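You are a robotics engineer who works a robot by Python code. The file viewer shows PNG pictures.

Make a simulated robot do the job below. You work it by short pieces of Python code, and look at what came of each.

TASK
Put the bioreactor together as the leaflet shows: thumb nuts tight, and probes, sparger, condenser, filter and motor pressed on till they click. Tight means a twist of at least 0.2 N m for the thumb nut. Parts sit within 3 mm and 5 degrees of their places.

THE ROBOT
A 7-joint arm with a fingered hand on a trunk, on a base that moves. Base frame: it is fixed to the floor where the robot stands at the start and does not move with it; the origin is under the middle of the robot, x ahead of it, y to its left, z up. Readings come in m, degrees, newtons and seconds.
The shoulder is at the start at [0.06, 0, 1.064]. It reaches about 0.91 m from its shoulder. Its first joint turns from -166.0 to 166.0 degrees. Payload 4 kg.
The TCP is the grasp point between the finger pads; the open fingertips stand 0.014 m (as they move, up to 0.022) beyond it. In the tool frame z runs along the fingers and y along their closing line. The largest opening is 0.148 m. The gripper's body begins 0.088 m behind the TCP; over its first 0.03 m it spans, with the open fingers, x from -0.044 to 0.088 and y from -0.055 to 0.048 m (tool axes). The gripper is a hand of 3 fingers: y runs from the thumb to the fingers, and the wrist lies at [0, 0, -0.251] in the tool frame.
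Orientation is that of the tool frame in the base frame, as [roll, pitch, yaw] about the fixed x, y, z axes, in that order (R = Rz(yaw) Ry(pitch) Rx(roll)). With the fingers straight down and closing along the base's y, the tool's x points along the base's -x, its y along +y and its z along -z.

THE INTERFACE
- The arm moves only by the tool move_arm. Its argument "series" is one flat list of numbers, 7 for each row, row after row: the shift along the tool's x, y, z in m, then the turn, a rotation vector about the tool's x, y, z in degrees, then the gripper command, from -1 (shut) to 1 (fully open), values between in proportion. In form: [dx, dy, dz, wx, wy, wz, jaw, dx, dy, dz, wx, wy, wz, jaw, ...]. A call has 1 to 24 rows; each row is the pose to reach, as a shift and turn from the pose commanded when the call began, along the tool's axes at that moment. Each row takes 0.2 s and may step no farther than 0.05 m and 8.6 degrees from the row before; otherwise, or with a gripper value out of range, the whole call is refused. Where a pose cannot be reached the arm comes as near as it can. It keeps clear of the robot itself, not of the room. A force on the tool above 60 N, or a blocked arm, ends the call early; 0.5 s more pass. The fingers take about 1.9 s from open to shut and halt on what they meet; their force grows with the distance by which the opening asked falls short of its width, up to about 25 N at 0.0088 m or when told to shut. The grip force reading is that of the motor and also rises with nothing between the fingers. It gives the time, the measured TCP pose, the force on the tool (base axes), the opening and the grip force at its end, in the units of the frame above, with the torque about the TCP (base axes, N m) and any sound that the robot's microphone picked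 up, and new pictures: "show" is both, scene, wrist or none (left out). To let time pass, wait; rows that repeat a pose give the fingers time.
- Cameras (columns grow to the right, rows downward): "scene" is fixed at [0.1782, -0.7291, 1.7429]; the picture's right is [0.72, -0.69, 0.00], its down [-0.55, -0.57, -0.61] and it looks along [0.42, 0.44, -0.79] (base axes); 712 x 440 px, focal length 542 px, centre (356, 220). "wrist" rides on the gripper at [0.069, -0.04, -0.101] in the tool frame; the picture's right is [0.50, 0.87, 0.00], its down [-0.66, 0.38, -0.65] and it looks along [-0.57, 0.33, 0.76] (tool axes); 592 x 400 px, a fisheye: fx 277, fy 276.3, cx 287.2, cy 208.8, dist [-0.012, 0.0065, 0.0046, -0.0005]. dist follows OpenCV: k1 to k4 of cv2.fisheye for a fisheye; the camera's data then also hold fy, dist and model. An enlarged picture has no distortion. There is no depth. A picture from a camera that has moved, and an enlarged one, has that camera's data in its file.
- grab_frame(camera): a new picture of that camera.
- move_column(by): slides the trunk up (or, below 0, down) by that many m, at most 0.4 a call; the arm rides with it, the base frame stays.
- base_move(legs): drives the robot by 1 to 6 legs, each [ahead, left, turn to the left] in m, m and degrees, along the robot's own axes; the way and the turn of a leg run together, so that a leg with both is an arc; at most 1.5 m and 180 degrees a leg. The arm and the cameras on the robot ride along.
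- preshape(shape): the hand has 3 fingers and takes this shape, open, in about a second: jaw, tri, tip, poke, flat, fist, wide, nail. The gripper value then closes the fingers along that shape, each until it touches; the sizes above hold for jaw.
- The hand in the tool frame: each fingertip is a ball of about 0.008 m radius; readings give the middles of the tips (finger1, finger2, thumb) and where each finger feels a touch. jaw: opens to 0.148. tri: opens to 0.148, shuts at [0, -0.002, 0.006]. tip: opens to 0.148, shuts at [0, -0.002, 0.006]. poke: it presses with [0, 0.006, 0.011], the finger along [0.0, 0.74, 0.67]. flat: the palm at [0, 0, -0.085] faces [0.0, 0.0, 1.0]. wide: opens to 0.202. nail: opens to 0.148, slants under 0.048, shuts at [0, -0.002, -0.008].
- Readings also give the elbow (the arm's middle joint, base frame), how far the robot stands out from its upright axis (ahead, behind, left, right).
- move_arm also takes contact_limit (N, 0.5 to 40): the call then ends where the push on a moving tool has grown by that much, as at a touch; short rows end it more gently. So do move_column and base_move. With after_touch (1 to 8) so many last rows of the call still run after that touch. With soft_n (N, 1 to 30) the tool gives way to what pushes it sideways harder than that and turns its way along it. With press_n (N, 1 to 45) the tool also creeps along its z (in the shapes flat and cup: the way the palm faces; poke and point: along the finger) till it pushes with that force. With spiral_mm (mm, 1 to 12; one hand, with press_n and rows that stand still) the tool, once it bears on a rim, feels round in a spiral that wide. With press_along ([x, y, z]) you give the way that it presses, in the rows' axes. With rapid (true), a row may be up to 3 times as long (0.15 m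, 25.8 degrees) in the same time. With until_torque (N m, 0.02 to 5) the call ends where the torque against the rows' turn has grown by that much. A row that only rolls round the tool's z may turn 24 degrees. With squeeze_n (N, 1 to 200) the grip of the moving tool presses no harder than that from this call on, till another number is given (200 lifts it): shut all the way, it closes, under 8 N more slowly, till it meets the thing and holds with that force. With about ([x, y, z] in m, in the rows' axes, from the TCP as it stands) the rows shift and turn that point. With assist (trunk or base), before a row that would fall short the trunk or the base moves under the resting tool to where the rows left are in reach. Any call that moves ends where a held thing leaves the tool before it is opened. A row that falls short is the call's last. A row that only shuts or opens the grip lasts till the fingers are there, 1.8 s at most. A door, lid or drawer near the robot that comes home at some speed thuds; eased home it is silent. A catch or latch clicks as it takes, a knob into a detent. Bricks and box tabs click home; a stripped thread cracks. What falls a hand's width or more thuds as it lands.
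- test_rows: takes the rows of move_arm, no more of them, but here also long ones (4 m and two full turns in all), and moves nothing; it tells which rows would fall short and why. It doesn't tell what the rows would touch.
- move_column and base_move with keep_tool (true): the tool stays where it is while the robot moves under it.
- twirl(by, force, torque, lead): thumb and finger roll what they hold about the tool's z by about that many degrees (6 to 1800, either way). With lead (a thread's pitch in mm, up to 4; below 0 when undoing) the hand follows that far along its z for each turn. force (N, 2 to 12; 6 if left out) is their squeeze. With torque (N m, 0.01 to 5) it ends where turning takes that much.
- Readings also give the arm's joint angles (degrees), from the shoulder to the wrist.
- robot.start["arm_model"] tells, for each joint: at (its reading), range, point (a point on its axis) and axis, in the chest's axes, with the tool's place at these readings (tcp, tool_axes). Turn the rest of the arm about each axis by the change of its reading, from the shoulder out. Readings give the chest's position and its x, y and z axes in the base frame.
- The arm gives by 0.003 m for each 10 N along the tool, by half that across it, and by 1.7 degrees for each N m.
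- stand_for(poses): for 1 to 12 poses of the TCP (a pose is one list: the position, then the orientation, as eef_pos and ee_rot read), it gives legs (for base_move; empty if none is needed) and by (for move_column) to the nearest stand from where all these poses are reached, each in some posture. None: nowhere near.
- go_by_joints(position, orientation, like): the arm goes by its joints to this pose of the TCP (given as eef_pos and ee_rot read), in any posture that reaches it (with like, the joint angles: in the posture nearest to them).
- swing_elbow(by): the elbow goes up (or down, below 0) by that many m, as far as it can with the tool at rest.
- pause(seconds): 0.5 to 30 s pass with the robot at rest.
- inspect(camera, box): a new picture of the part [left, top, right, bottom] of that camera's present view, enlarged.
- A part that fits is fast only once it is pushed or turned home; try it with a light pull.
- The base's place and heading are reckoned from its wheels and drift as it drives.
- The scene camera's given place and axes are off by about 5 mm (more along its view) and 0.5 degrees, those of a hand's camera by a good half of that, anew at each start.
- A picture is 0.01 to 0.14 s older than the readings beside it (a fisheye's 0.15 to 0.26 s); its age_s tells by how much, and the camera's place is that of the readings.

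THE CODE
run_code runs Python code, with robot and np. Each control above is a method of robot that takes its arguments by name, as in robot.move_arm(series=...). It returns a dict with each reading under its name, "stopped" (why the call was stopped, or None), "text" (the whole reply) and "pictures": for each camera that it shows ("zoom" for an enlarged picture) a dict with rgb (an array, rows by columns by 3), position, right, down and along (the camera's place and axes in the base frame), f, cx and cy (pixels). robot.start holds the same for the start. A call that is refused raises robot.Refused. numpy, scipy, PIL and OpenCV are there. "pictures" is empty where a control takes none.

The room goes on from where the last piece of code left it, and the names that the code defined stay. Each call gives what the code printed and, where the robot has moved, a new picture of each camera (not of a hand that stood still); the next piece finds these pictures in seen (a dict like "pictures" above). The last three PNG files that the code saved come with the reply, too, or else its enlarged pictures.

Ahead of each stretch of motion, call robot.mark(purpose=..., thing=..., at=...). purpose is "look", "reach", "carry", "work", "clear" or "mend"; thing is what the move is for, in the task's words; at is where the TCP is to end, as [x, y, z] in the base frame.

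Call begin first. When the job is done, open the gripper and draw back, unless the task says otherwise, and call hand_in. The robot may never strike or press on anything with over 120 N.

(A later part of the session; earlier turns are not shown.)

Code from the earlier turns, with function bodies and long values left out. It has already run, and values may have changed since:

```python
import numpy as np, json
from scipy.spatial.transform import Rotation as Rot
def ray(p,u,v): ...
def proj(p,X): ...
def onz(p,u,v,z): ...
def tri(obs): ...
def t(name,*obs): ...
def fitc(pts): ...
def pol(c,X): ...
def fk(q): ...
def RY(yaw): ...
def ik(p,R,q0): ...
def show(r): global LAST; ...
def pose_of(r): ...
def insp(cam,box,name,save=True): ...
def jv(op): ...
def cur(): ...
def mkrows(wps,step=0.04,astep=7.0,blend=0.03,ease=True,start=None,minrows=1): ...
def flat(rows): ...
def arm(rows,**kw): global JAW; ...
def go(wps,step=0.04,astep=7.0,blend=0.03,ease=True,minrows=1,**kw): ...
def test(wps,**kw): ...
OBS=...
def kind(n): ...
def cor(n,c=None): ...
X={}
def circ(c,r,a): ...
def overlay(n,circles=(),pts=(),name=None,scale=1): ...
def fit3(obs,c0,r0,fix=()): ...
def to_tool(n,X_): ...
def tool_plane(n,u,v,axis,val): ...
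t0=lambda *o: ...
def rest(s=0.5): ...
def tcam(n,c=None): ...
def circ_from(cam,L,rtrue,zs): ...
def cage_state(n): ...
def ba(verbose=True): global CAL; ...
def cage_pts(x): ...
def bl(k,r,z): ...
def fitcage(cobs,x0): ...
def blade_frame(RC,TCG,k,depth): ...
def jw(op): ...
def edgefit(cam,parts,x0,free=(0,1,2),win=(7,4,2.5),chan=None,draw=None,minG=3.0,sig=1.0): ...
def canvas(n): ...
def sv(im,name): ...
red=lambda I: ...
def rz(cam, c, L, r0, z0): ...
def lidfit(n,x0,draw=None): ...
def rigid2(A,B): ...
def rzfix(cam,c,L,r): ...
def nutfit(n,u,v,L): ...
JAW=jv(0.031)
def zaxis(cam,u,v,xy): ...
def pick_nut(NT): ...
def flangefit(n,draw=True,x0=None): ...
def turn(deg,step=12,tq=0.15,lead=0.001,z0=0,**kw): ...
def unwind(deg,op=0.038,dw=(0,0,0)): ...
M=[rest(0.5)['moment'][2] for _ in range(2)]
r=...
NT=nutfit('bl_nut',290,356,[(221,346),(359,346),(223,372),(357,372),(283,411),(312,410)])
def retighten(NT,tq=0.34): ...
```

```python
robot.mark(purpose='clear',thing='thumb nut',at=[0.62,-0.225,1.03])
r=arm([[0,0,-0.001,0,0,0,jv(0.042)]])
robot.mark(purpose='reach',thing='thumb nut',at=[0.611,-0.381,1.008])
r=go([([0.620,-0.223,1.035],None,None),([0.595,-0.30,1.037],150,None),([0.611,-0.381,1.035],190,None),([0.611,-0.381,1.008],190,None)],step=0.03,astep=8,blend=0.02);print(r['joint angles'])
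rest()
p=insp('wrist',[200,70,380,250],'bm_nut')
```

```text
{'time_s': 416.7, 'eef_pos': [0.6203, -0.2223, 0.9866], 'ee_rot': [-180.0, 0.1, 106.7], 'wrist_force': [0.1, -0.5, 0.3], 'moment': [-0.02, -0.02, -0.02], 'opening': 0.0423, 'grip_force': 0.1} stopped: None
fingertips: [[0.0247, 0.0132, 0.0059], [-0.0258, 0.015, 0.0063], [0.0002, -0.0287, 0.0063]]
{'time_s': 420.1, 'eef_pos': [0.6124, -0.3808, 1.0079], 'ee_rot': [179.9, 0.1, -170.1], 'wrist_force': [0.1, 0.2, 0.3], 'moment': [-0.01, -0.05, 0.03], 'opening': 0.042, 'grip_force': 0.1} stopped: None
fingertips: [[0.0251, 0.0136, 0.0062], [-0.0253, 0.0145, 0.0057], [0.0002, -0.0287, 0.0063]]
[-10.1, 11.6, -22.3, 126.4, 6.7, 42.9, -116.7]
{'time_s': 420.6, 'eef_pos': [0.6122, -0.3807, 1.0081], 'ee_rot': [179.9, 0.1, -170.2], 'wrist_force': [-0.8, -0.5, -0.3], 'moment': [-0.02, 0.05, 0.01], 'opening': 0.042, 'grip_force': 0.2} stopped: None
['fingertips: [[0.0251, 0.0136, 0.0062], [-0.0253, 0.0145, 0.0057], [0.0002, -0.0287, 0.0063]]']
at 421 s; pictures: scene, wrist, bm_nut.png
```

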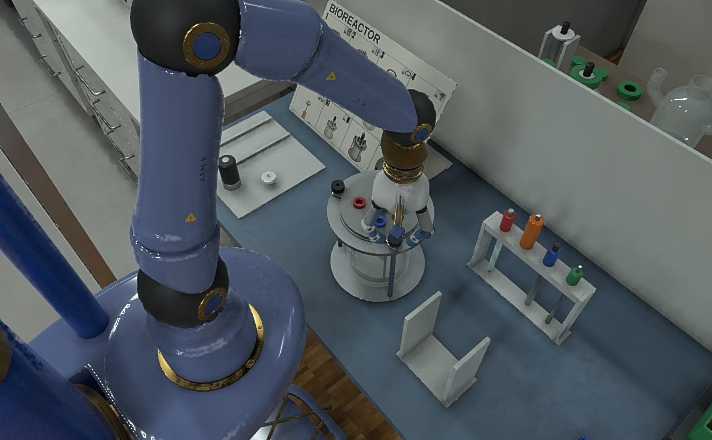

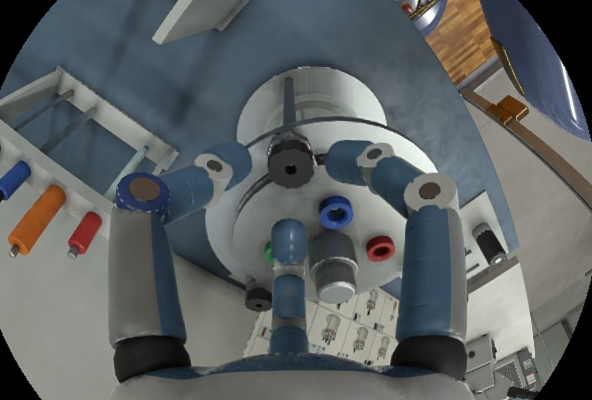

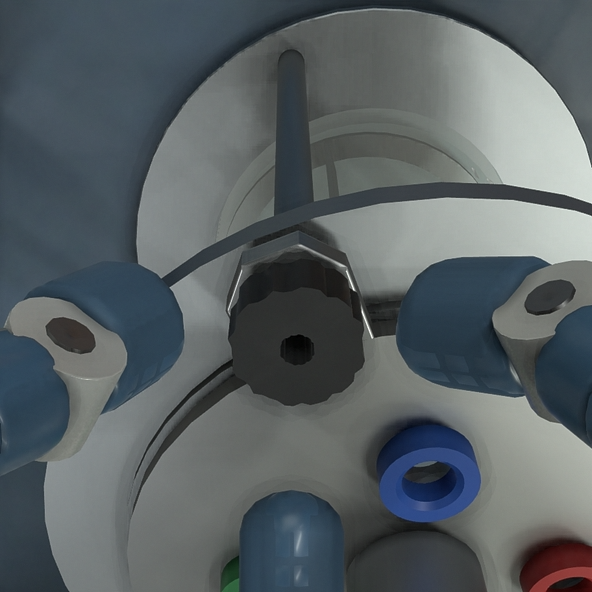

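```python
NT=nutfit('bm_nut',297,349,[(229,339),(364,340),(232,366),(362,366),(290,405),(322,402)]);print(NT)
robot.mark(purpose='work',thing='thumb nut',at=[0.611,-0.381,0.9865])
retighten(onz(tcam('bm_nut'),297,349,0.0243)+[0,0,-0.0007])
```

```text
[0.0018 0.0012 0.0265]
{'time_s': 422.6, 'eef_pos': [0.6095, -0.3801, 0.9884], 'ee_rot': [179.9, 0.1, -170.2], 'wrist_force': [1.4, -1.9, 0.0], 'moment': [-0.01, -0.01, -0.02], 'opening': 0.0216, 'grip_force': 12.9} stopped: None
fingertips: [[0.0148, 0.0077, 0.0046], [-0.0154, 0.0089, 0.0053], [0.0008, -0.0188, 0.0058]] | touch: [[0.0101, 0.0061, 0.005], [-0.0119, 0.0072, 0.0056], [0.0008, -0.0131, 0.0058]]
{'time_s': 425.4, 'eef_pos': [0.6092, -0.3796, 0.9869], 'ee_rot': [-179.8, 0.2, 146.9], 'wrist_force': [-2.9, 0.0, -0.1], 'moment': [0.01, -0.04, 0.35], 'opening': 0.0211, 'grip_force': 17.7} stopped: stopped in row 10: the torque grew by the amount asked; the commanded pose is now the measured one
fingertips: [[0.0146, 0.0037, 0.0045], [-0.0139, 0.0128, 0.0045], [-0.0002, -0.0159, 0.0043]] | touch: [[0.0099, 0.0041, 0.0034], [-0.0112, 0.0092, 0.0048], [0.0003, -0.011, 0.0048]] | stopped in row 10: the torque grew by the amount asked; the commanded pose is now the measured one
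[-18.3, 15.0, -31.4, 128.5, 12.0, 39.1, -78.4]
{'time_s': 426.0, 'eef_pos': [0.6092, -0.3796, 0.9869], 'ee_rot': [-179.8, 0.2, 146.9], 'wrist_force': [-3.2, 1.3, -0.3], 'moment': [0.02, 0.0, 0.34], 'opening': 0.0211, 'grip_force': 17.6} stopped: None
['fingertips: [[0.0146, 0.0037, 0.0045], [-0.0139, 0.0128, 0.0045], [-0.0002, -0.0159, 0.0043]]', 'touch: [[0.0101, 0.0043, 0.003], [-0.0106, 0.0084, 0.0044], [-0.0003, -0.0114, 0.0045]]']
{'time_s': 426.5, 'eef_pos': [0.6092, -0.3796, 0.9869], 'ee_rot': [-179.8, 0.2, 146.9], 'wrist_force': [-2.4, 0.4, -0.9], 'moment': [0.0, -0.04, 0.37], 'opening': 0.0211, 'grip_force': 18.2} stopped: None
['fingertips: [[0.0146, 0.0037, 0.0045], [-0.0139, 0.0128, 0.0045], [-0.0002, -0.0159, 0.0043]]', 'touch: [[0.0098, 0.0041, 0.0041], [-0.0105, 0.0099, 0.0048], [0.0001, -0.0109, 0.0051]]']
[0.34, 0.37]
at 426 s; pictures: scene, wrist
```

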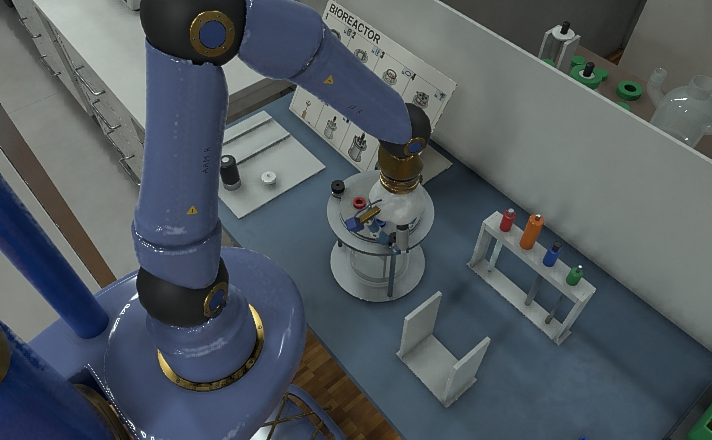

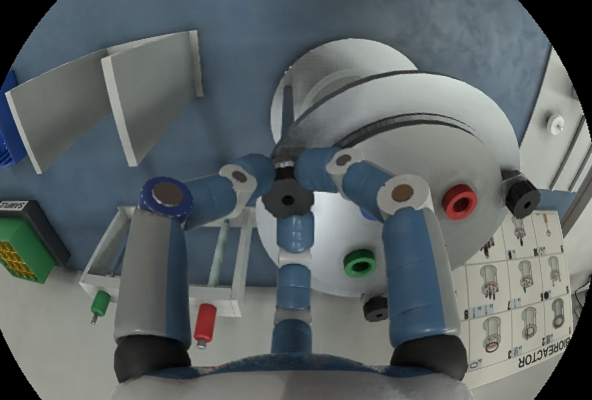

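```python
OBS['green']+=[('ad_rack',114,454)];OBS['red']+=[('ad_rack',484,469)]
ba(['green','blue','orange','red','rack_c','rack_b'])
cam=cor('a_rack')
for nm,top,base,tip in [('green',[(94,335),(139,343),(114,357)],[(113,292),(158,300),(135,281)],(218,97)),('blue',[(194,392),(241,402)],[(216,333),(259,341),(237,322)],(303,137)),('orange',[(276,497),(331,503),(303,517)],[(309,370),(358,377),(333,359)],None),('red',[(392,472),(436,476)],[(404,407),(445,410),(424,397)],(457,210))]:
    c=X[nm][:2]
    print(nm,X[nm],'head top',rz(cam,c,top,0.011,X[nm][2]-0.013)[0],'head base',rz(cam,c,base,0.011,0.94)[0],'tip',zaxis(cam,*tip,c) if tip else None)
p=insp('scene',[530,235,600,335],'bn_s')
p=insp('scene',[480,200,560,290],'bn_s2')
p=insp('wrist',[70,190,250,360],'bn_w')
```

```text
green [ 0.7937 -0.6316  0.9834] [1.2 0.9 1.7]
blue [ 0.7965 -0.5815  0.9933] [1.4 0.9 1.8]
orange [ 0.7997 -0.5318  1.0227] [1.3 0.9 1.7]
red [ 0.8026 -0.482   0.9891] [1.5 0.9 1.8]
rack_c [ 0.8094 -0.6683  0.9393] [1.4 1.  2. ]
rack_b [ 0.7859 -0.4358  0.7818] [2.1 1.2 3.3]
cal mm [-0.9 -1.9 -1.8  7.3  1.3  0.5  2.9 -6.3] deg [ 0.34  0.08 -0.1   0.07 -0.21 -0.47  0.13] tool [ 0.0019 -0.0021 -0.0001]
big [('hub', 'ad_lid', [-0.1, -2.9]), ('tray_c3', 'b_ves', [0.5, 2.9])]
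green [ 0.7937 -0.6316  0.9834] head top [0.01   0.9678] head base [0.0101 0.9388] tip (np.float64(0.7864), 0.6)
blue [ 0.7965 -0.5815  0.9933] head top [0.0107 0.9755] head base [0.0101 0.9392] tip (np.float64(0.7872), 0.2)
orange [ 0.7997 -0.5318  1.0227] head top [0.0123 1.0131] head base [0.012  0.9397] tip None
red [ 0.8026 -0.482   0.9891] head top [0.0152 0.9711] head base [0.0103 0.9394] tip (np.float64(0.7886), 0.1)
at 426 s; pictures: bn_s.png, bn_s2.png, bn_w.png
```

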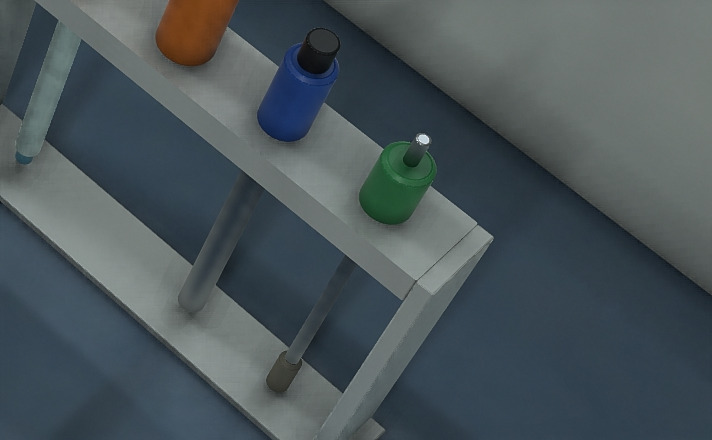

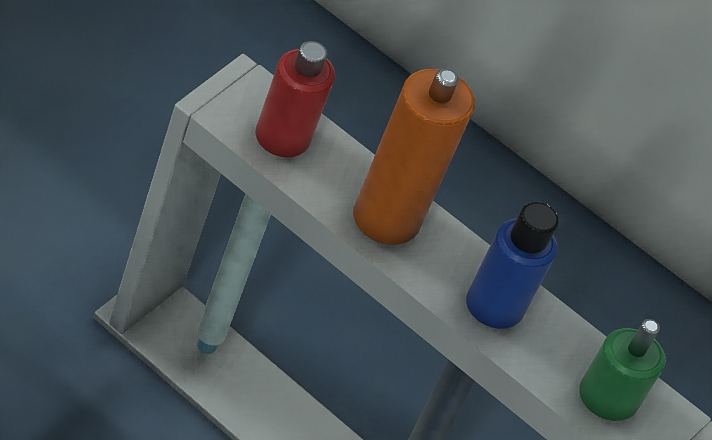

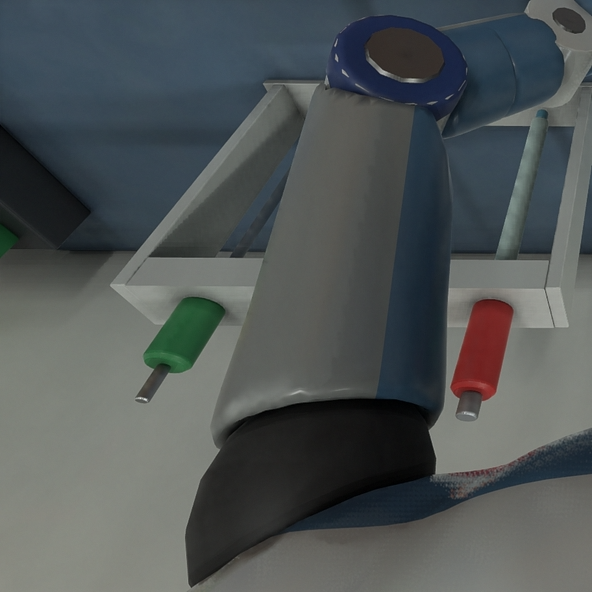

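```python
robot.mark(purpose='clear',thing='thumb nut',at=[0.612,-0.385,1.04])
r=arm([[0,0,-0.001,0,0,0,jv(0.042)]])
g=X['green']
robot.mark(purpose='reach',thing='sparger',at=[g[0],g[1],1.005])
r=go([([0.611,-0.382,1.045],None,None),([g[0]-0.01,g[1],1.05],176.6,jv(0.04)),([g[0],g[1],1.005],176.6,None)],blend=0.03);print(r['joint angles'])
rest()
p=insp('wrist',[200,70,380,250],'bo_g')
p=insp('scene',[320,160,440,260],'bo_s')
```

```text
{'time_s': 427.9, 'eef_pos': [0.6081, -0.3803, 0.9878], 'ee_rot': [-179.8, 0.3, 146.4], 'wrist_force': [0.3, -0.3, -0.6], 'moment': [0.02, -0.03, -0.01], 'opening': 0.042, 'grip_force': 0.1} stopped: None
fingertips: [[0.0245, 0.014, 0.0057], [-0.0249, 0.0148, 0.0059], [-0.0003, -0.0282, 0.0062]]
{'time_s': 430.8, 'eef_pos': [0.7945, -0.6314, 1.0038], 'ee_rot': [-179.9, 0.0, 176.2], 'wrist_force': [0.2, 0.3, -0.7], 'moment': [-0.04, -0.03, -0.02], 'opening': 0.0395, 'grip_force': 0.1} stopped: None
fingertips: [[0.024, 0.0144, 0.0055], [-0.0237, 0.014, 0.0059], [-0.0003, -0.0282, 0.0062]]
[20.2, 54.5, -23.4, 55.9, 19.6, 73.1, -126.5]
{'time_s': 431.3, 'eef_pos': [0.7946, -0.6316, 1.0034], 'ee_rot': [-179.9, 0.0, 176.2], 'wrist_force': [0.9, 0.2, 0.0], 'moment': [0.04, -0.01, 0.02], 'opening': 0.0395, 'grip_force': 0.1} stopped: None
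['fingertips: [[0.024, 0.0144, 0.0055], [-0.0237, 0.014, 0.0059], [-0.0003, -0.0282, 0.0062]]']
at 431 s; pictures: scene, wrist, bo_g.png, bo_s.png
```

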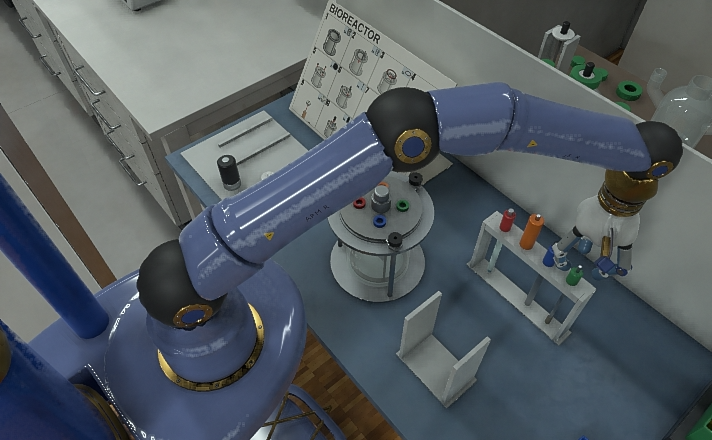

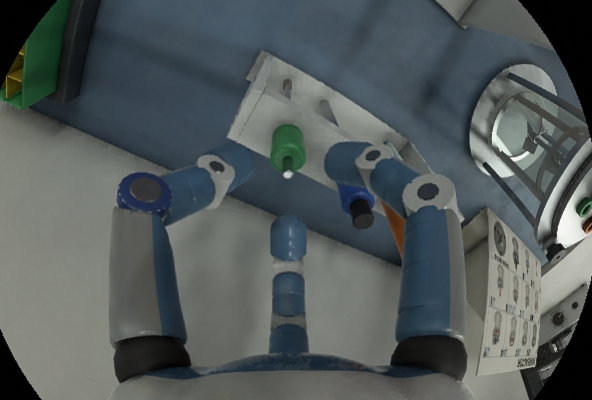

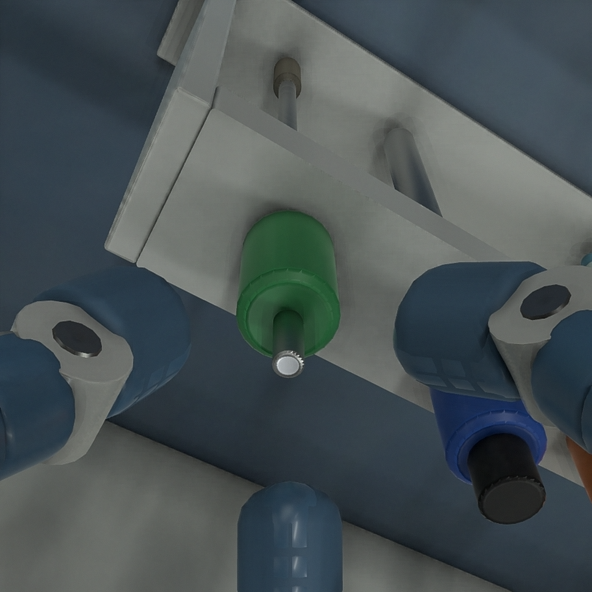

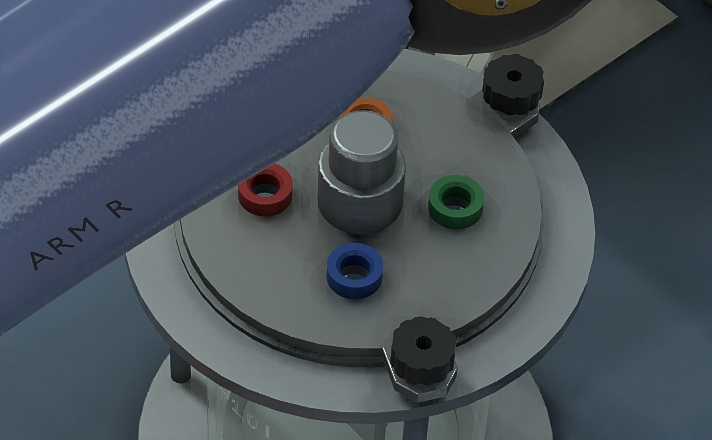

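```python
cam=tcam('bo_g');G=onz(cam,288,366,0.020);print(G,onz(cam,289,315,0.0345),'blue',onz(cam,512,497,0.0101),to_tool('bo_g',X['blue']))
OBS['green']+=[('bo_g',288,366)];OBS['blue']+=[('bo_g',512,497)]
robot.mark(purpose='reach',thing='sparger',at=[g[0],g[1],0.966])
dx,dy=G[0]-0.0005,G[1]
r=arm([[dx*s,dy*s,z,0,0,0,jv(o)] for s,z,o in ((1,0.008,0.04),(1,0.022,0.04),(1,0.033,0.036),(1,0.0372,0.031))]+[[dx,dy,0.0372,0,0,0,-1]],squeeze_n=18)
rest()
p=insp('wrist',[200,70,380,250],'bp_g')
```

```text
[ 0.0013 -0.0005  0.02  ] [ 0.0033 -0.0014  0.0345] blue [0.0027 0.0482 0.0101] [0.0014 0.0502 0.01  ]
{'time_s': 433.1, 'eef_pos': [0.7928, -0.6322, 0.9667], 'ee_rot': [-179.9, 0.0, 176.2], 'wrist_force': [0.1, -0.2, 0.5], 'moment': [-0.02, 0.02, -0.05], 'opening': 0.0289, 'grip_force': 18.0} stopped: None
fingertips: [[0.0119, 0.0072, 0.002], [-0.0126, 0.007, 0.0015], [0.0011, -0.0182, 0.0021]] | touch: [[0.0093, 0.0038, 0.0027], [-0.0081, 0.0035, 0.0029], [0.0005, -0.0121, 0.0034]]
{'time_s': 433.6, 'eef_pos': [0.7929, -0.6322, 0.9667], 'ee_rot': [-179.9, 0.0, 176.2], 'wrist_force': [-0.2, -0.4, -0.8], 'moment': [-0.01, 0.0, 0.02], 'opening': 0.0289, 'grip_force': 18.0} stopped: None
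['fingertips: [[0.0119, 0.0072, 0.002], [-0.0126, 0.007, 0.0015], [0.0011, -0.0182, 0.0021]]', 'touch: [[0.009, 0.0039, 0.0034], [-0.0079, 0.0042, 0.0026], [0.0005, -0.0133, 0.0029]]']
at 434 s; pictures: scene, wrist, bp_g.png
```

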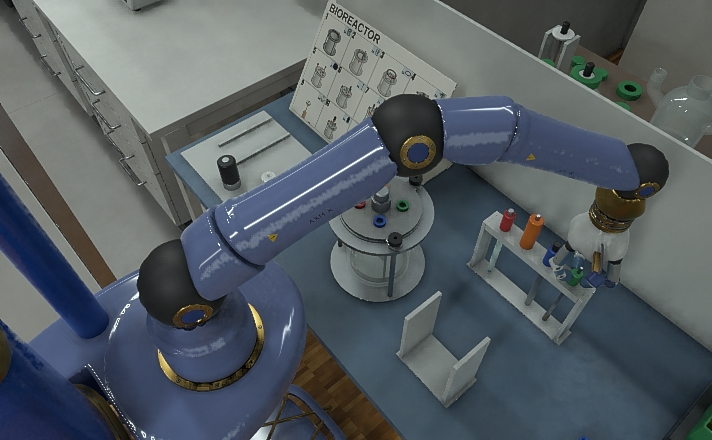

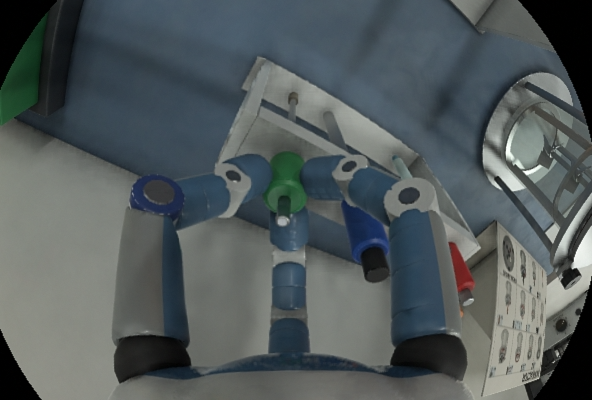

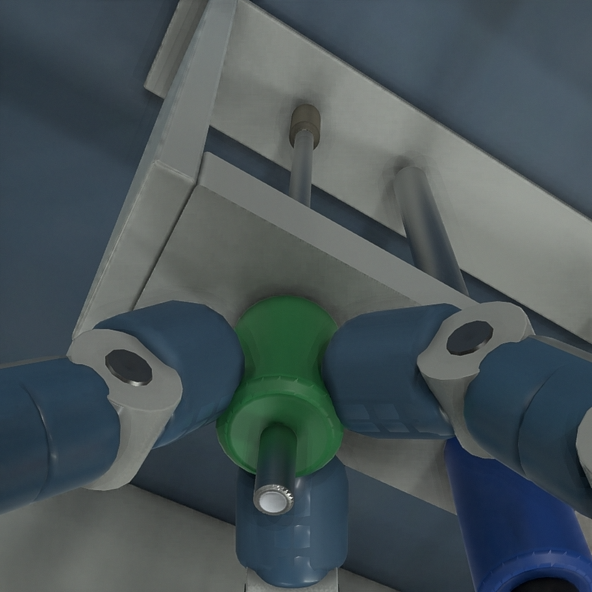

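```python
p=insp('scene',[530,255,600,335],'bp_s')
print(p['f'])
p=insp('wrist',[265,80,325,130],'bp_tip')
```

```text
2980.2
at 434 s; pictures: bp_s.png, bp_tip.png
```

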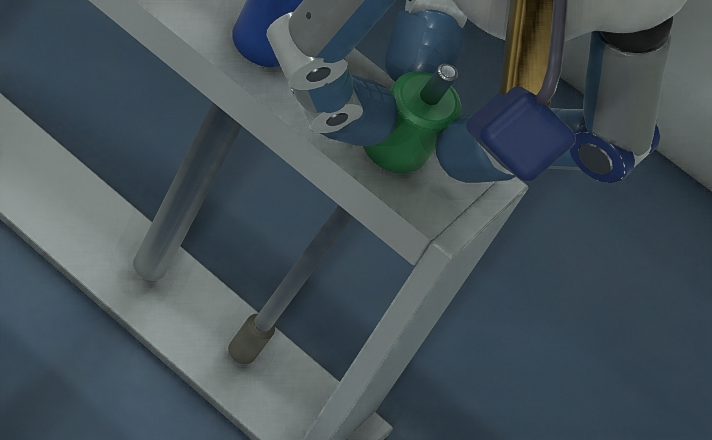

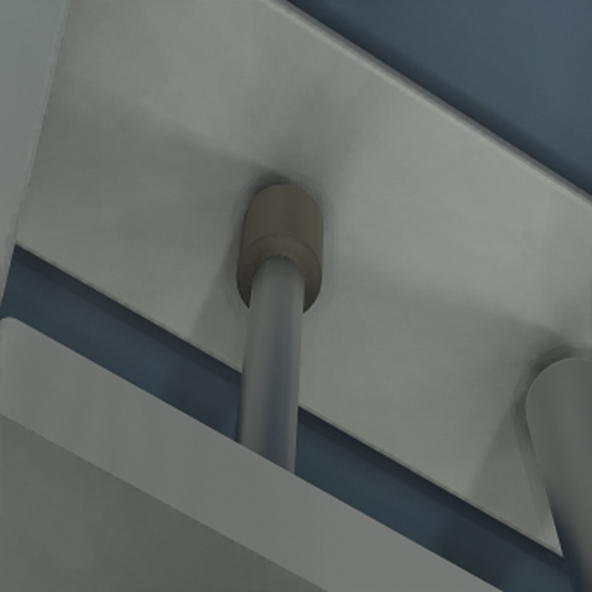

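```python
print('rest frit top z',zaxis(cor('bn_s'),290,360,onz(cor('bn_s'),423,139,0.9834)),'bottom',zaxis(cor('bn_s'),278,381,onz(cor('bn_s'),423,139,0.9834)))
for nm,a,b,z in (('frit bottom',(278,381),(244,351),0.789),('nipple',(423,139),(448,73),0.9834)):
    print(nm,'scene shift',onz(cor('bp_s'),*b,z)-onz(cor('bn_s'),*a,z))
p0,R0=cur()
tipT=onz(tcam('bp_tip'),284,222,0.9667-0.789);topT=onz(tcam('bp_g'),273,500,0.9667-0.9834);print('tool: tip',tipT,'top',topT)
print('world: tip',p0+R0@tipT,'top',p0+R0@topT, 'rest',X['green'])
print('before grip: frit',onz(tcam('bo_g'),288,70,1.0034-0.789))
```

```text
rest frit top z (np.float64(0.8068), 0.1) bottom (np.float64(0.7874), 0.1)
frit bottom scene shift [0.0013 0.007  0.    ]
nipple scene shift [-0.0011 -0.0036  0.    ]
tool: tip [0.0003 0.0075 0.1777] top [ 0.0011 -0.003  -0.0167]
world: tip [ 0.7931 -0.625   0.789 ] top [ 0.7916 -0.6351  0.9834] rest [ 0.7937 -0.6316  0.9834]
before grip: frit [ 0.0019 -0.0004  0.2144]
at 434 s; pictures: none, as the robot has not moved
```

```python
def align_R(R0,axT):
    """tool orientation that makes the tool-frame axis axT point straight down, by the smallest turn"""
    a=R0@(axT/np.linalg.norm(axT));v=np.cross(a,[0,0,-1.]);return Rot.from_rotvec(v/np.linalg.norm(v)*np.arcsin(np.linalg.norm(v))).as_matrix()@R0
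axT=tipT-topT;R1=align_R(R0,axT);holeT=topT+axT*(0.05/axT[2])
p1=p0+R0@holeT-R1@holeT
robot.mark(purpose='carry',thing='sparger',at=list(p1+[0,0,0.105]))
r=go([(p1+[0,0,0.01],R1,None),(p1+[0,0,0.105],R1,None)],step=0.025,astep=3)
rest()
p=insp('wrist',[220,50,360,240],'bq_g')
p=insp('scene',[540,215,650,325],'bq_s')
```

```text
{'time_s': 435.2, 'eef_pos': [0.793, -0.6331, 1.0705], 'ee_rot': [-176.9, -0.1, 176.3], 'wrist_force': [1.1, 0.7, -0.7], 'moment': [0.01, -0.01, -0.02], 'opening': 0.0289, 'grip_force': 18.3} stopped: None
fingertips: [[0.0119, 0.0072, 0.002], [-0.0126, 0.007, 0.0015], [0.0011, -0.0182, 0.0021]] | touch: [[0.0095, 0.0043, 0.0034], [-0.0076, 0.0039, 0.0026], [-0.0001, -0.0128, 0.003]]
{'time_s': 435.7, 'eef_pos': [0.7933, -0.6332, 1.0707], 'ee_rot': [-176.9, -0.2, 176.3], 'wrist_force': [0.2, 1.1, -1.2], 'moment': [0.0, 0.02, -0.01], 'opening': 0.0292, 'grip_force': 18.3} stopped: None
['fingertips: [[0.0119, 0.0072, 0.002], [-0.0126, 0.007, 0.0015], [0.0011, -0.0182, 0.0021]]', 'touch: [[0.009, 0.004, 0.0027], [-0.0091, 0.0039, 0.0031], [-0.0004, -0.0135, 0.0033]]']
at 436 s; pictures: scene, wrist, bq_g.png, bq_s.png
```

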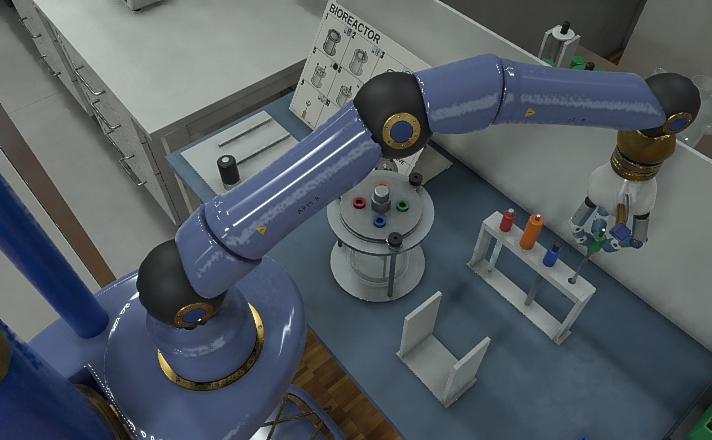

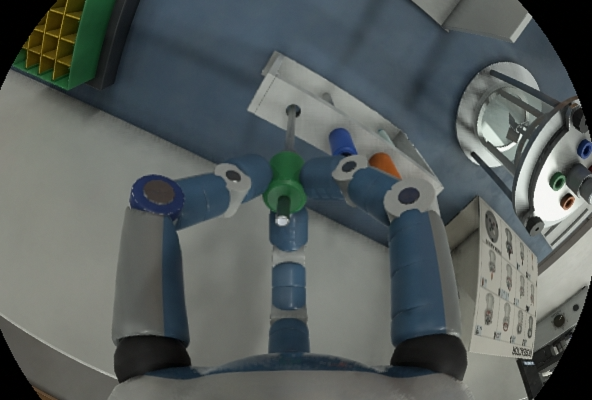

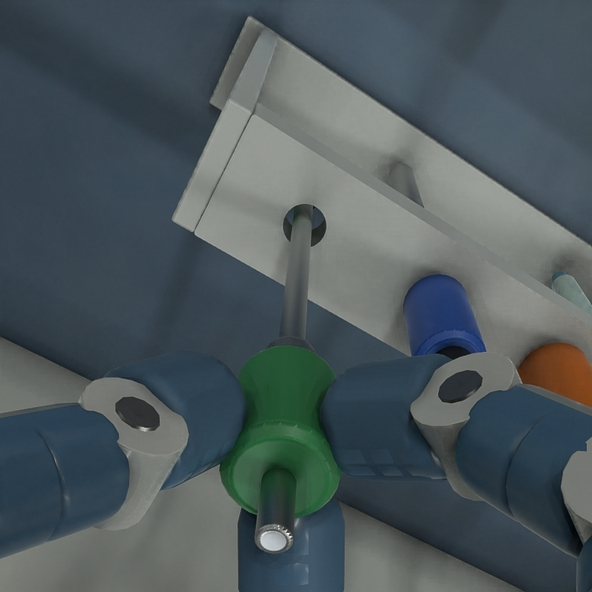

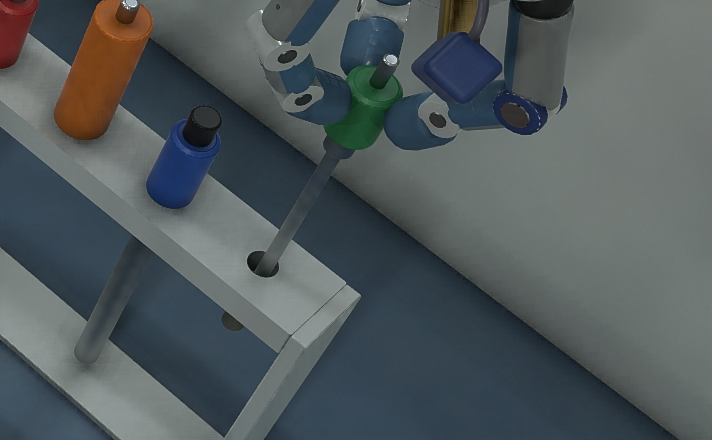

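```python
p0,R0=cur()
robot.mark(purpose='carry',thing='sparger',at=[0.679,-0.3326,1.168])
r=go([(p0+[0.0003,0.0005,0.055],None,None)],step=0.01,contact_limit=4,ease=False)
VC,_,_=fitc([X['stud1'],X['stud2'],X['stud3']])
def port(a): return np.r_[VC+0.04*np.array([np.cos(np.radians(a)),np.sin(np.radians(a))]),0.9755]
PORT=dict(green=port(-48.5),blue=port(-138.5),red=port(131.5),orange=port(41.5));print(PORT)
def Rz(a): return Rot.from_euler('z',a,degrees=True).as_matrix()
if not r['stopped']:
    p0,R0=cur();R1=align_R(R0,axT);R2=Rz(101-r['ee_rot'][2])@R1
    tipT=np.array([0.0003,0.0076,0.1793])
    hov=PORT['green']+[0,0,0.013]-R2@tipT
    r=go([(p0+[-0.008,0.002,0.014],R1,None),([0.735,-0.575,1.185],Rz(-20)@R1,None),(hov+[0,0,0.02],R2,None),(hov,R2,None)],step=0.03,blend=0.03);print(r['joint angles'])
    rest()
    p=insp('wrist',[245,55,335,145],'br_w')
    p=insp('scene',[375,170,435,225],'br_s')
    p=insp('wrist',[200,70,380,250],'br_g')
```

```text
{'time_s': 438.4, 'eef_pos': [0.7941, -0.6313, 1.127], 'ee_rot': [-176.9, -0.1, 176.3], 'wrist_force': [0.5, -0.4, -0.4], 'moment': [-0.04, 0.03, 0.01], 'opening': 0.0292, 'grip_force': 18.1} stopped: None
fingertips: [[0.0119, 0.0072, 0.002], [-0.0126, 0.007, 0.0015], [0.0011, -0.0182, 0.0021]] | touch: [[0.0092, 0.0039, 0.0037], [-0.0081, 0.0042, 0.0028], [0.0002, -0.0132, 0.0032]]
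{'green': array([ 0.6792, -0.3326,  0.9755]), 'blue': array([ 0.6228, -0.3291,  0.9755]), 'red': array([ 0.6262, -0.2727,  0.9755]), 'orange': array([ 0.6827, -0.2761,  0.9755])}
{'time_s': 441.7, 'eef_pos': [0.6827, -0.3345, 1.17], 'ee_rot': [-176.7, -0.5, 101.1], 'wrist_force': [-0.4, 0.1, -0.1], 'moment': [-0.03, 0.0, -0.01], 'opening': 0.0285, 'grip_force': 17.9} stopped: None
fingertips: [[0.0127, 0.0074, 0.0028], [-0.0117, 0.0074, 0.0031], [0.0011, -0.0182, 0.0021]] | touch: [[0.0091, 0.0036, 0.0032], [-0.0074, 0.0034, 0.0033], [-0.0005, -0.0129, 0.0032]]
[-30.7, 14.1, -39.3, 94.0, 8.6, 78.4, -21.1]
{'time_s': 442.2, 'eef_pos': [0.6826, -0.3347, 1.1703], 'ee_rot': [-176.7, -0.7, 101.2], 'wrist_force': [0.1, 0.3, -0.8], 'moment': [0.04, -0.03, -0.01], 'opening': 0.0285, 'grip_force': 17.8} stopped: None
['fingertips: [[0.0127, 0.0074, 0.0028], [-0.0117, 0.0074, 0.0031], [0.0011, -0.0182, 0.0021]]', 'touch: [[0.0085, 0.0027, 0.0029], [-0.0084, 0.0037, 0.0032], [-0.0005, -0.013, 0.0019]]']
at 442 s; pictures: scene, wrist, br_w.png, br_s.png, br_g.png
```

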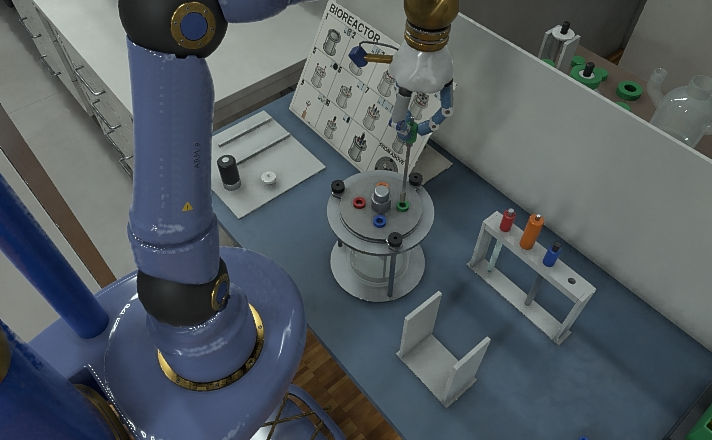

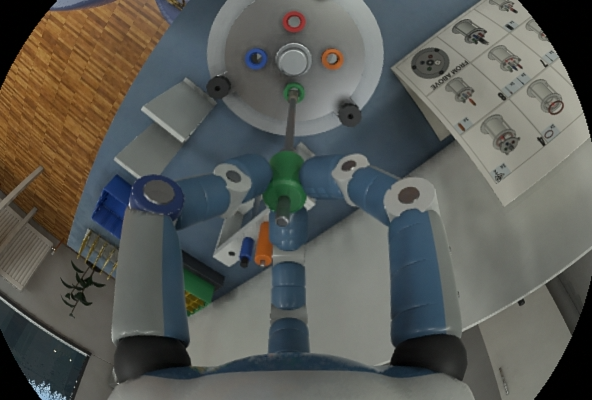

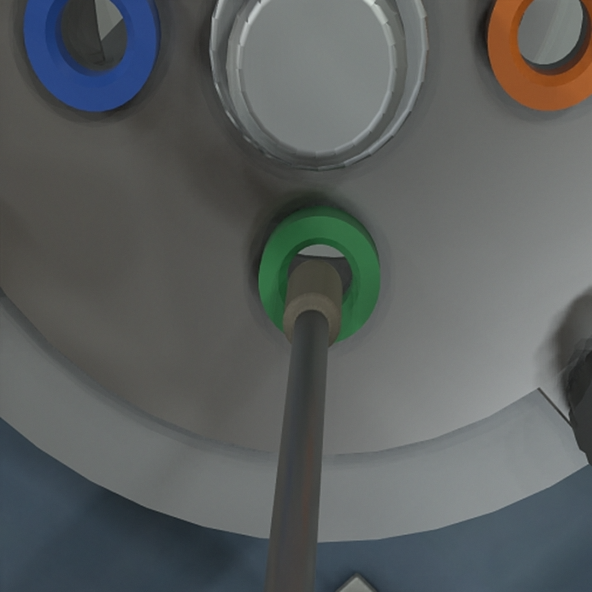

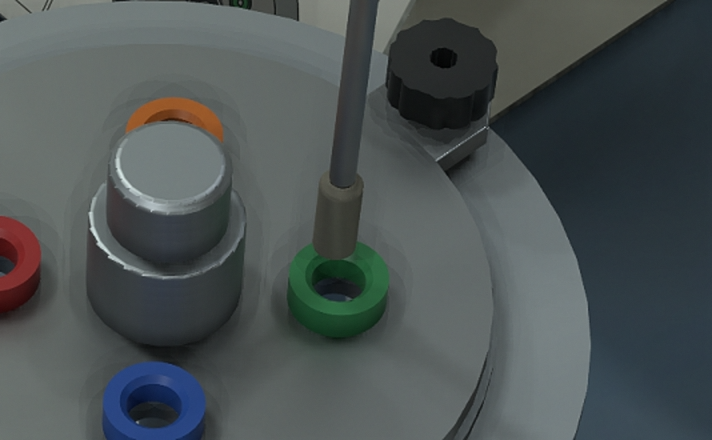

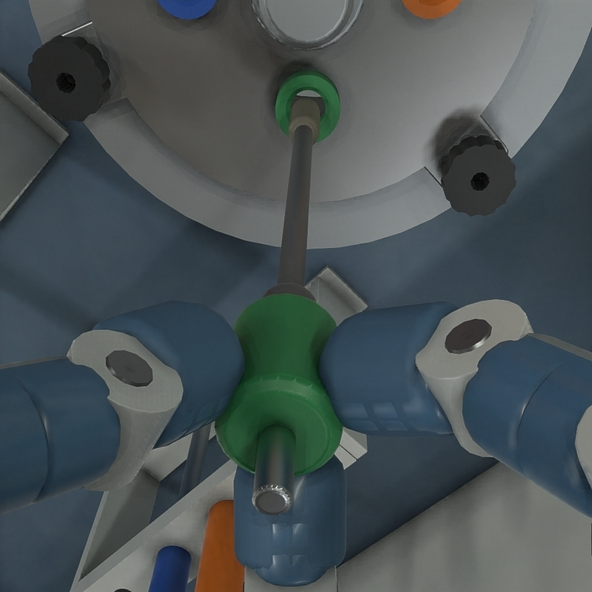

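```python
def rel(ref,obs):
    """ref: known point; obs: [(pic,(u,v) of ref,(u,v) of the thing)] -> thing minus ref, camera errors cancelled at ref"""
    O=[]
    for n,a,b in obs:
        c=cor(n);q=proj(c,ref)[0];O.append((c,b[0]+q[0]-a[0],b[1]+q[1]-a[1]))
    Xp,e=tri(O);return Xp-ref,e
d,e=rel(PORT['green'],[('br_w',(320,279),(316,286)),('br_s',(339,277),(335,242))]);print(d,e)
print('port in scene cam',onz(cor('br_s'),339,277,0.9755),'wrist',onz(cor('br_w'),320,279,0.9755))
p0,R0=cur()
tipW=PORT['green']+d;topT=onz(tcam('br_g'),272,499,-0.0167);tipT2=onz(tcam('br_w'),316,286,0.1793);axT=tipT2-topT
print('tipT',tipT2,'axis world',R0@axT/np.linalg.norm(axT))
```

```text
[-0.0016  0.0011  0.0128] [0.1, 0.1]
port in scene cam [ 0.68   -0.3331  0.9755] wrist [ 0.6793 -0.3339  0.9755]
tipT [0.0012 0.0069 0.1793] axis world [-0.0078  0.0106 -0.9999]
at 442 s; pictures: none, as the robot has not moved
```

```python
def feed(axT,tipT,d,depth,lim=4,step=0.012):
    p0,R0=cur();R1=align_R(R0,axT)
    tip1=p0+R0@tipT-[d[0],d[1],0]
    p1=tip1-R1@tipT
    wps=[(p1-[0,0,0.004],R1,None),(p1-[0,0,depth],R1,None)]
    rows=mkrows(wps[:1],step=0.004,astep=1.5,ease=False)
    n=int(np.ceil((depth-0.004)/step))
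    for k in range(1,n+1):
        p=p1-[0,0,0.004+(depth-0.004)*k/n];rows.append(list(R0.T@(p-p0))+rows[-1][3:6]+[-1])
    return arm(rows,contact_limit=lim)
robot.mark(purpose='carry',thing='sparger',at=[0.683,-0.334,1.02])
r=feed(axT,tipT2,d,0.147)
rest()
p=insp('wrist',[200,70,380,250],'bs_g')
p=insp('scene',[365,150,445,225],'bs_s')
```

```text
{'time_s': 448.8, 'eef_pos': [0.6829, -0.3341, 1.0217], 'ee_rot': [-177.0, 0.1, 101.2], 'wrist_force': [0.8, 1.2, -0.9], 'moment': [-0.01, 0.0, 0.0], 'opening': 0.0285, 'grip_force': 17.6} stopped: None
fingertips: [[0.0127, 0.0066, 0.0033], [-0.0117, 0.0074, 0.0031], [0.0011, -0.0182, 0.0021]] | touch: [[0.0095, 0.0029, 0.0025], [-0.0081, 0.0033, 0.0037], [0.0, -0.0132, 0.0026]]
{'time_s': 449.3, 'eef_pos': [0.6827, -0.3343, 1.0219], 'ee_rot': [-177.0, 0.1, 101.2], 'wrist_force': [0.5, -0.2, -0.5], 'moment': [0.02, -0.01, 0.02], 'opening': 0.0285, 'grip_force': 17.8} stopped: None
['fingertips: [[0.0127, 0.0066, 0.0033], [-0.0117, 0.0074, 0.0031], [0.0011, -0.0182, 0.0021]]', 'touch: [[0.0088, 0.0036, 0.0034], [-0.0075, 0.0025, 0.0025], [0.0001, -0.0127, 0.0032]]']
at 449 s; pictures: scene, wrist, bs_g.png, bs_s.png
```

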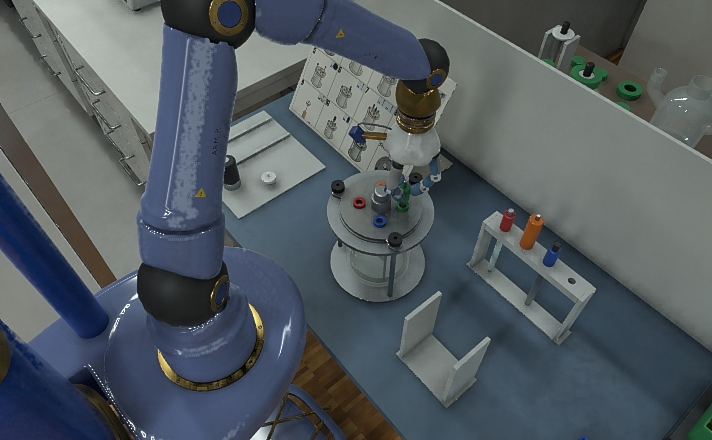

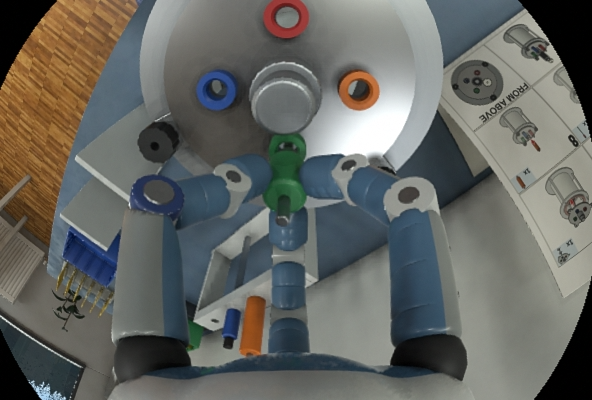

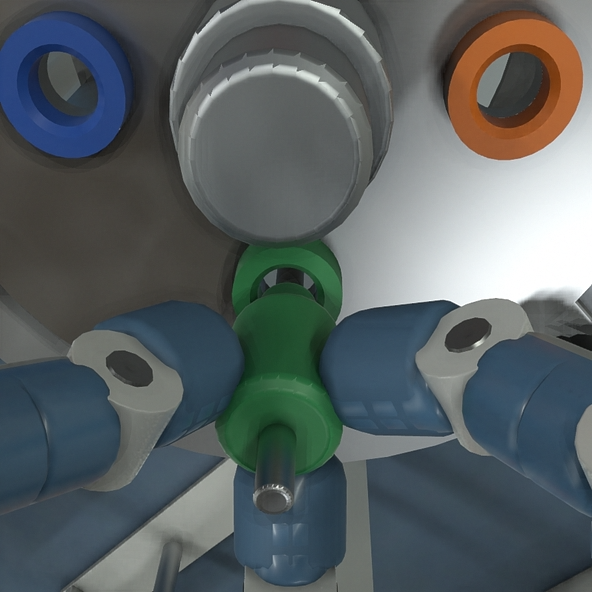

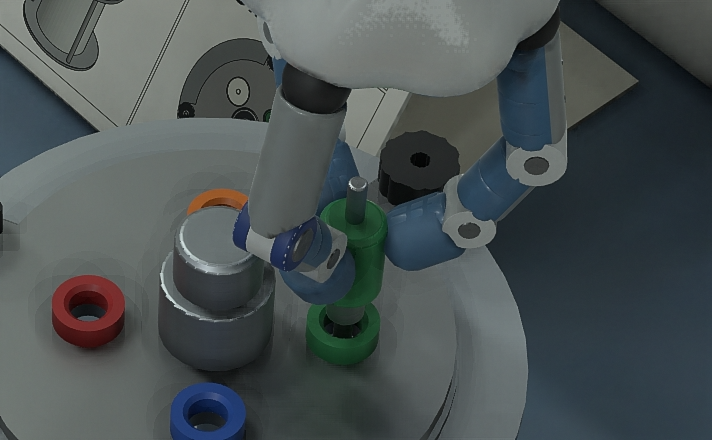

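```python
def push(depth,lim,lat=(0,0),step=0.002,**kw):
    p0,R0=cur();n=int(np.ceil(abs(depth)/step))
    rows=[list(R0.T@np.array([lat[0],lat[1],-depth*k/n]))+[0,0,0,JAW] for k in range(1,n+1)]
    return arm(rows,contact_limit=lim,**kw)
robot.mark(purpose='work',thing='sparger',at=[0.6825,-0.334,1.003])
r=push(0.028,25,lat=(-0.0005,0.0002),squeeze_n=200)
rest()
p=insp('wrist',[200,70,380,250],'bt_g')
p=insp('scene',[365,150,445,225],'bt_s')
```

```text
{'time_s': 452.4, 'eef_pos': [0.6823, -0.3338, 1.0032], 'ee_rot': [-177.5, 0.2, 101.2], 'wrist_force': [3.5, -1.5, 22.2], 'moment': [-0.01, 0.01, 0.0], 'opening': 0.0294, 'grip_force': 24.5} stopped: None
fingertips: [[0.0119, 0.0068, 0.0016], [-0.0115, 0.0068, 0.002], [-0.0006, -0.0171, 0.0027]] | touch: [[0.0092, 0.0038, 0.002], [-0.008, 0.0043, 0.0019], [0.0011, -0.0119, 0.0016]] | heard: snap
{'time_s': 452.9, 'eef_pos': [0.6822, -0.3339, 1.0031], 'ee_rot': [-177.5, 0.1, 101.2], 'wrist_force': [3.1, -0.5, 21.4], 'moment': [0.01, -0.03, 0.02], 'opening': 0.03, 'grip_force': 25.0} stopped: None
['fingertips: [[0.0129, 0.0081, 0.0019], [-0.0109, 0.0066, 0.0019], [-0.0003, -0.0166, 0.0022]]', 'touch: [[0.0088, 0.0042, 0.0025], [-0.0077, 0.0025, 0.0016], [0.0018, -0.0124, 0.0023]]']
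at 453 s; pictures: scene, wrist, bt_g.png, bt_s.png
```

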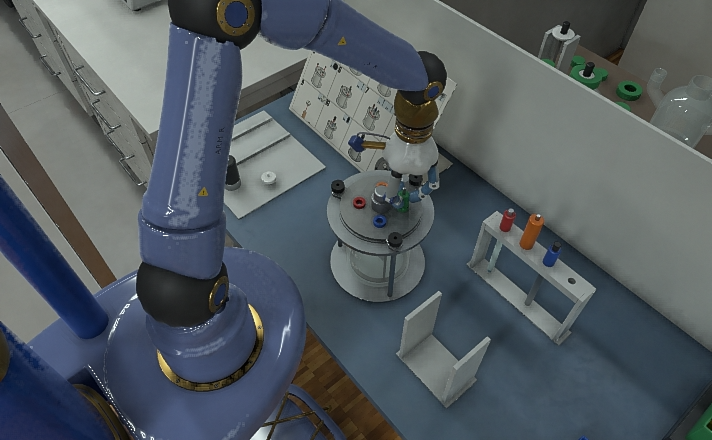

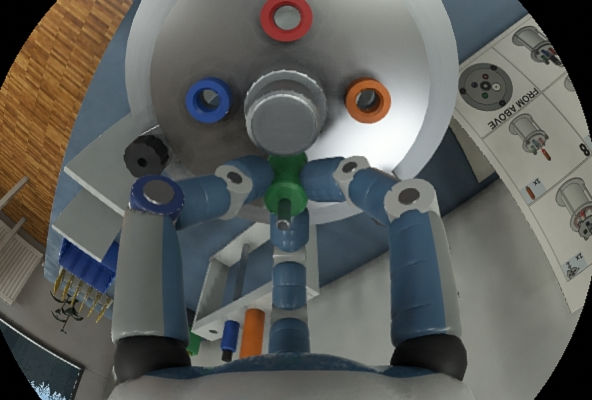

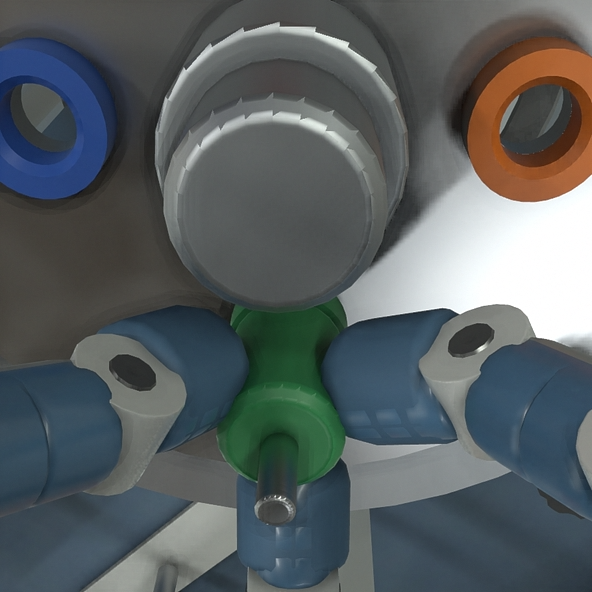

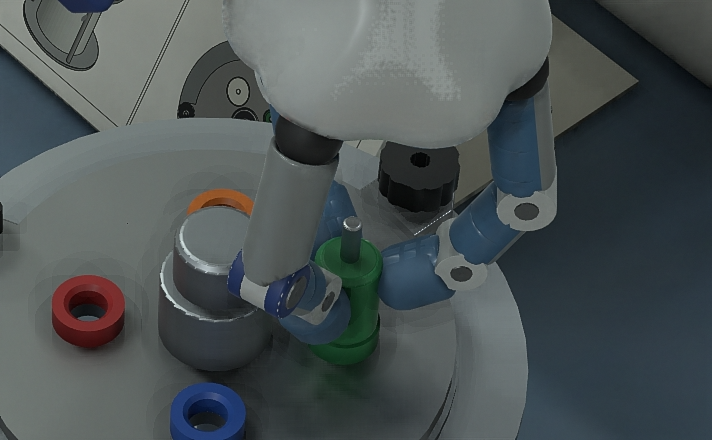

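```python
p0,R0=cur()
robot.mark(purpose='work',thing='sparger',at=list(p0+[0,0,0.001]))
rows=[list(R0.T@np.array([0,0,z]))+[0,0,0,-1] for z in (0.003,0.006,0.0085,0.0085,0.0085)]
r=arm(rows)
```

```text
{'time_s': 454.0, 'eef_pos': [0.6811, -0.333, 1.0042], 'ee_rot': [-177.2, 0.0, 101.2], 'wrist_force': [2.3, -1.9, 1.3], 'moment': [0.02, 0.04, 0.01], 'opening': 0.0296, 'grip_force': 24.6} stopped: None
mean force: [1.9, -1.8, 1.12] | fingertips: [[0.0129, 0.0081, 0.0019], [-0.0127, 0.0068, 0.0027], [0.0, -0.0174, 0.0027]] | touch: [[0.0081, 0.0046, 0.0026], [-0.0077, 0.004, 0.0019], [0.0005, -0.0121, 0.0024]]
at 454 s; pictures: scene, wrist
```

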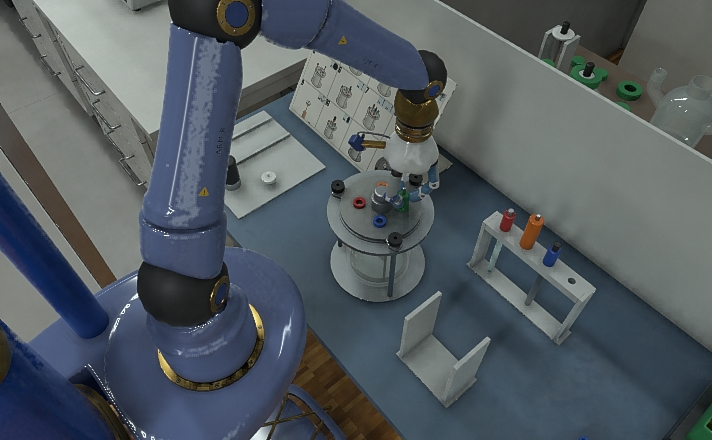

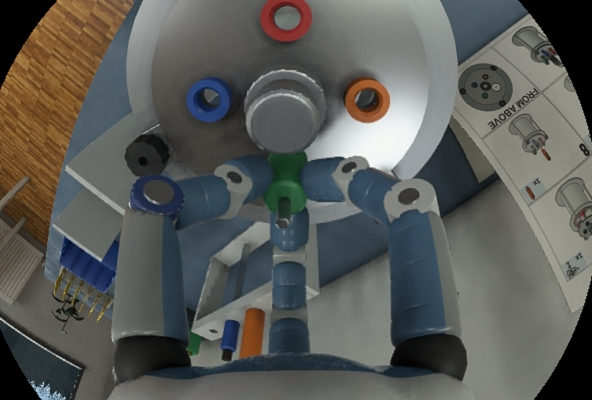

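```python
p0,R0=cur()
rows=[list(R0.T@np.array([0,0,z]))+[0,0,0,-1] for z in (0.001,0.002,0.002,0.002)]
r=arm(rows)
```

```text
{'time_s': 454.9, 'eef_pos': [0.6809, -0.3331, 1.0044], 'ee_rot': [-177.2, 0.0, 101.2], 'wrist_force': [4.8, -0.6, -1.9], 'moment': [0.0, 0.0, 0.0], 'opening': 0.0294, 'grip_force': 25.2} stopped: None
mean force: [4.19, -0.77, -1.56] | fingertips: [[0.0129, 0.0081, 0.0019], [-0.0127, 0.0068, 0.0027], [0.0, -0.0174, 0.0027]] | touch: [[0.008, 0.0048, 0.0018], [-0.0076, 0.0049, 0.0018], [0.0006, -0.0125, 0.0012]]
at 455 s; pictures: scene, wrist
```

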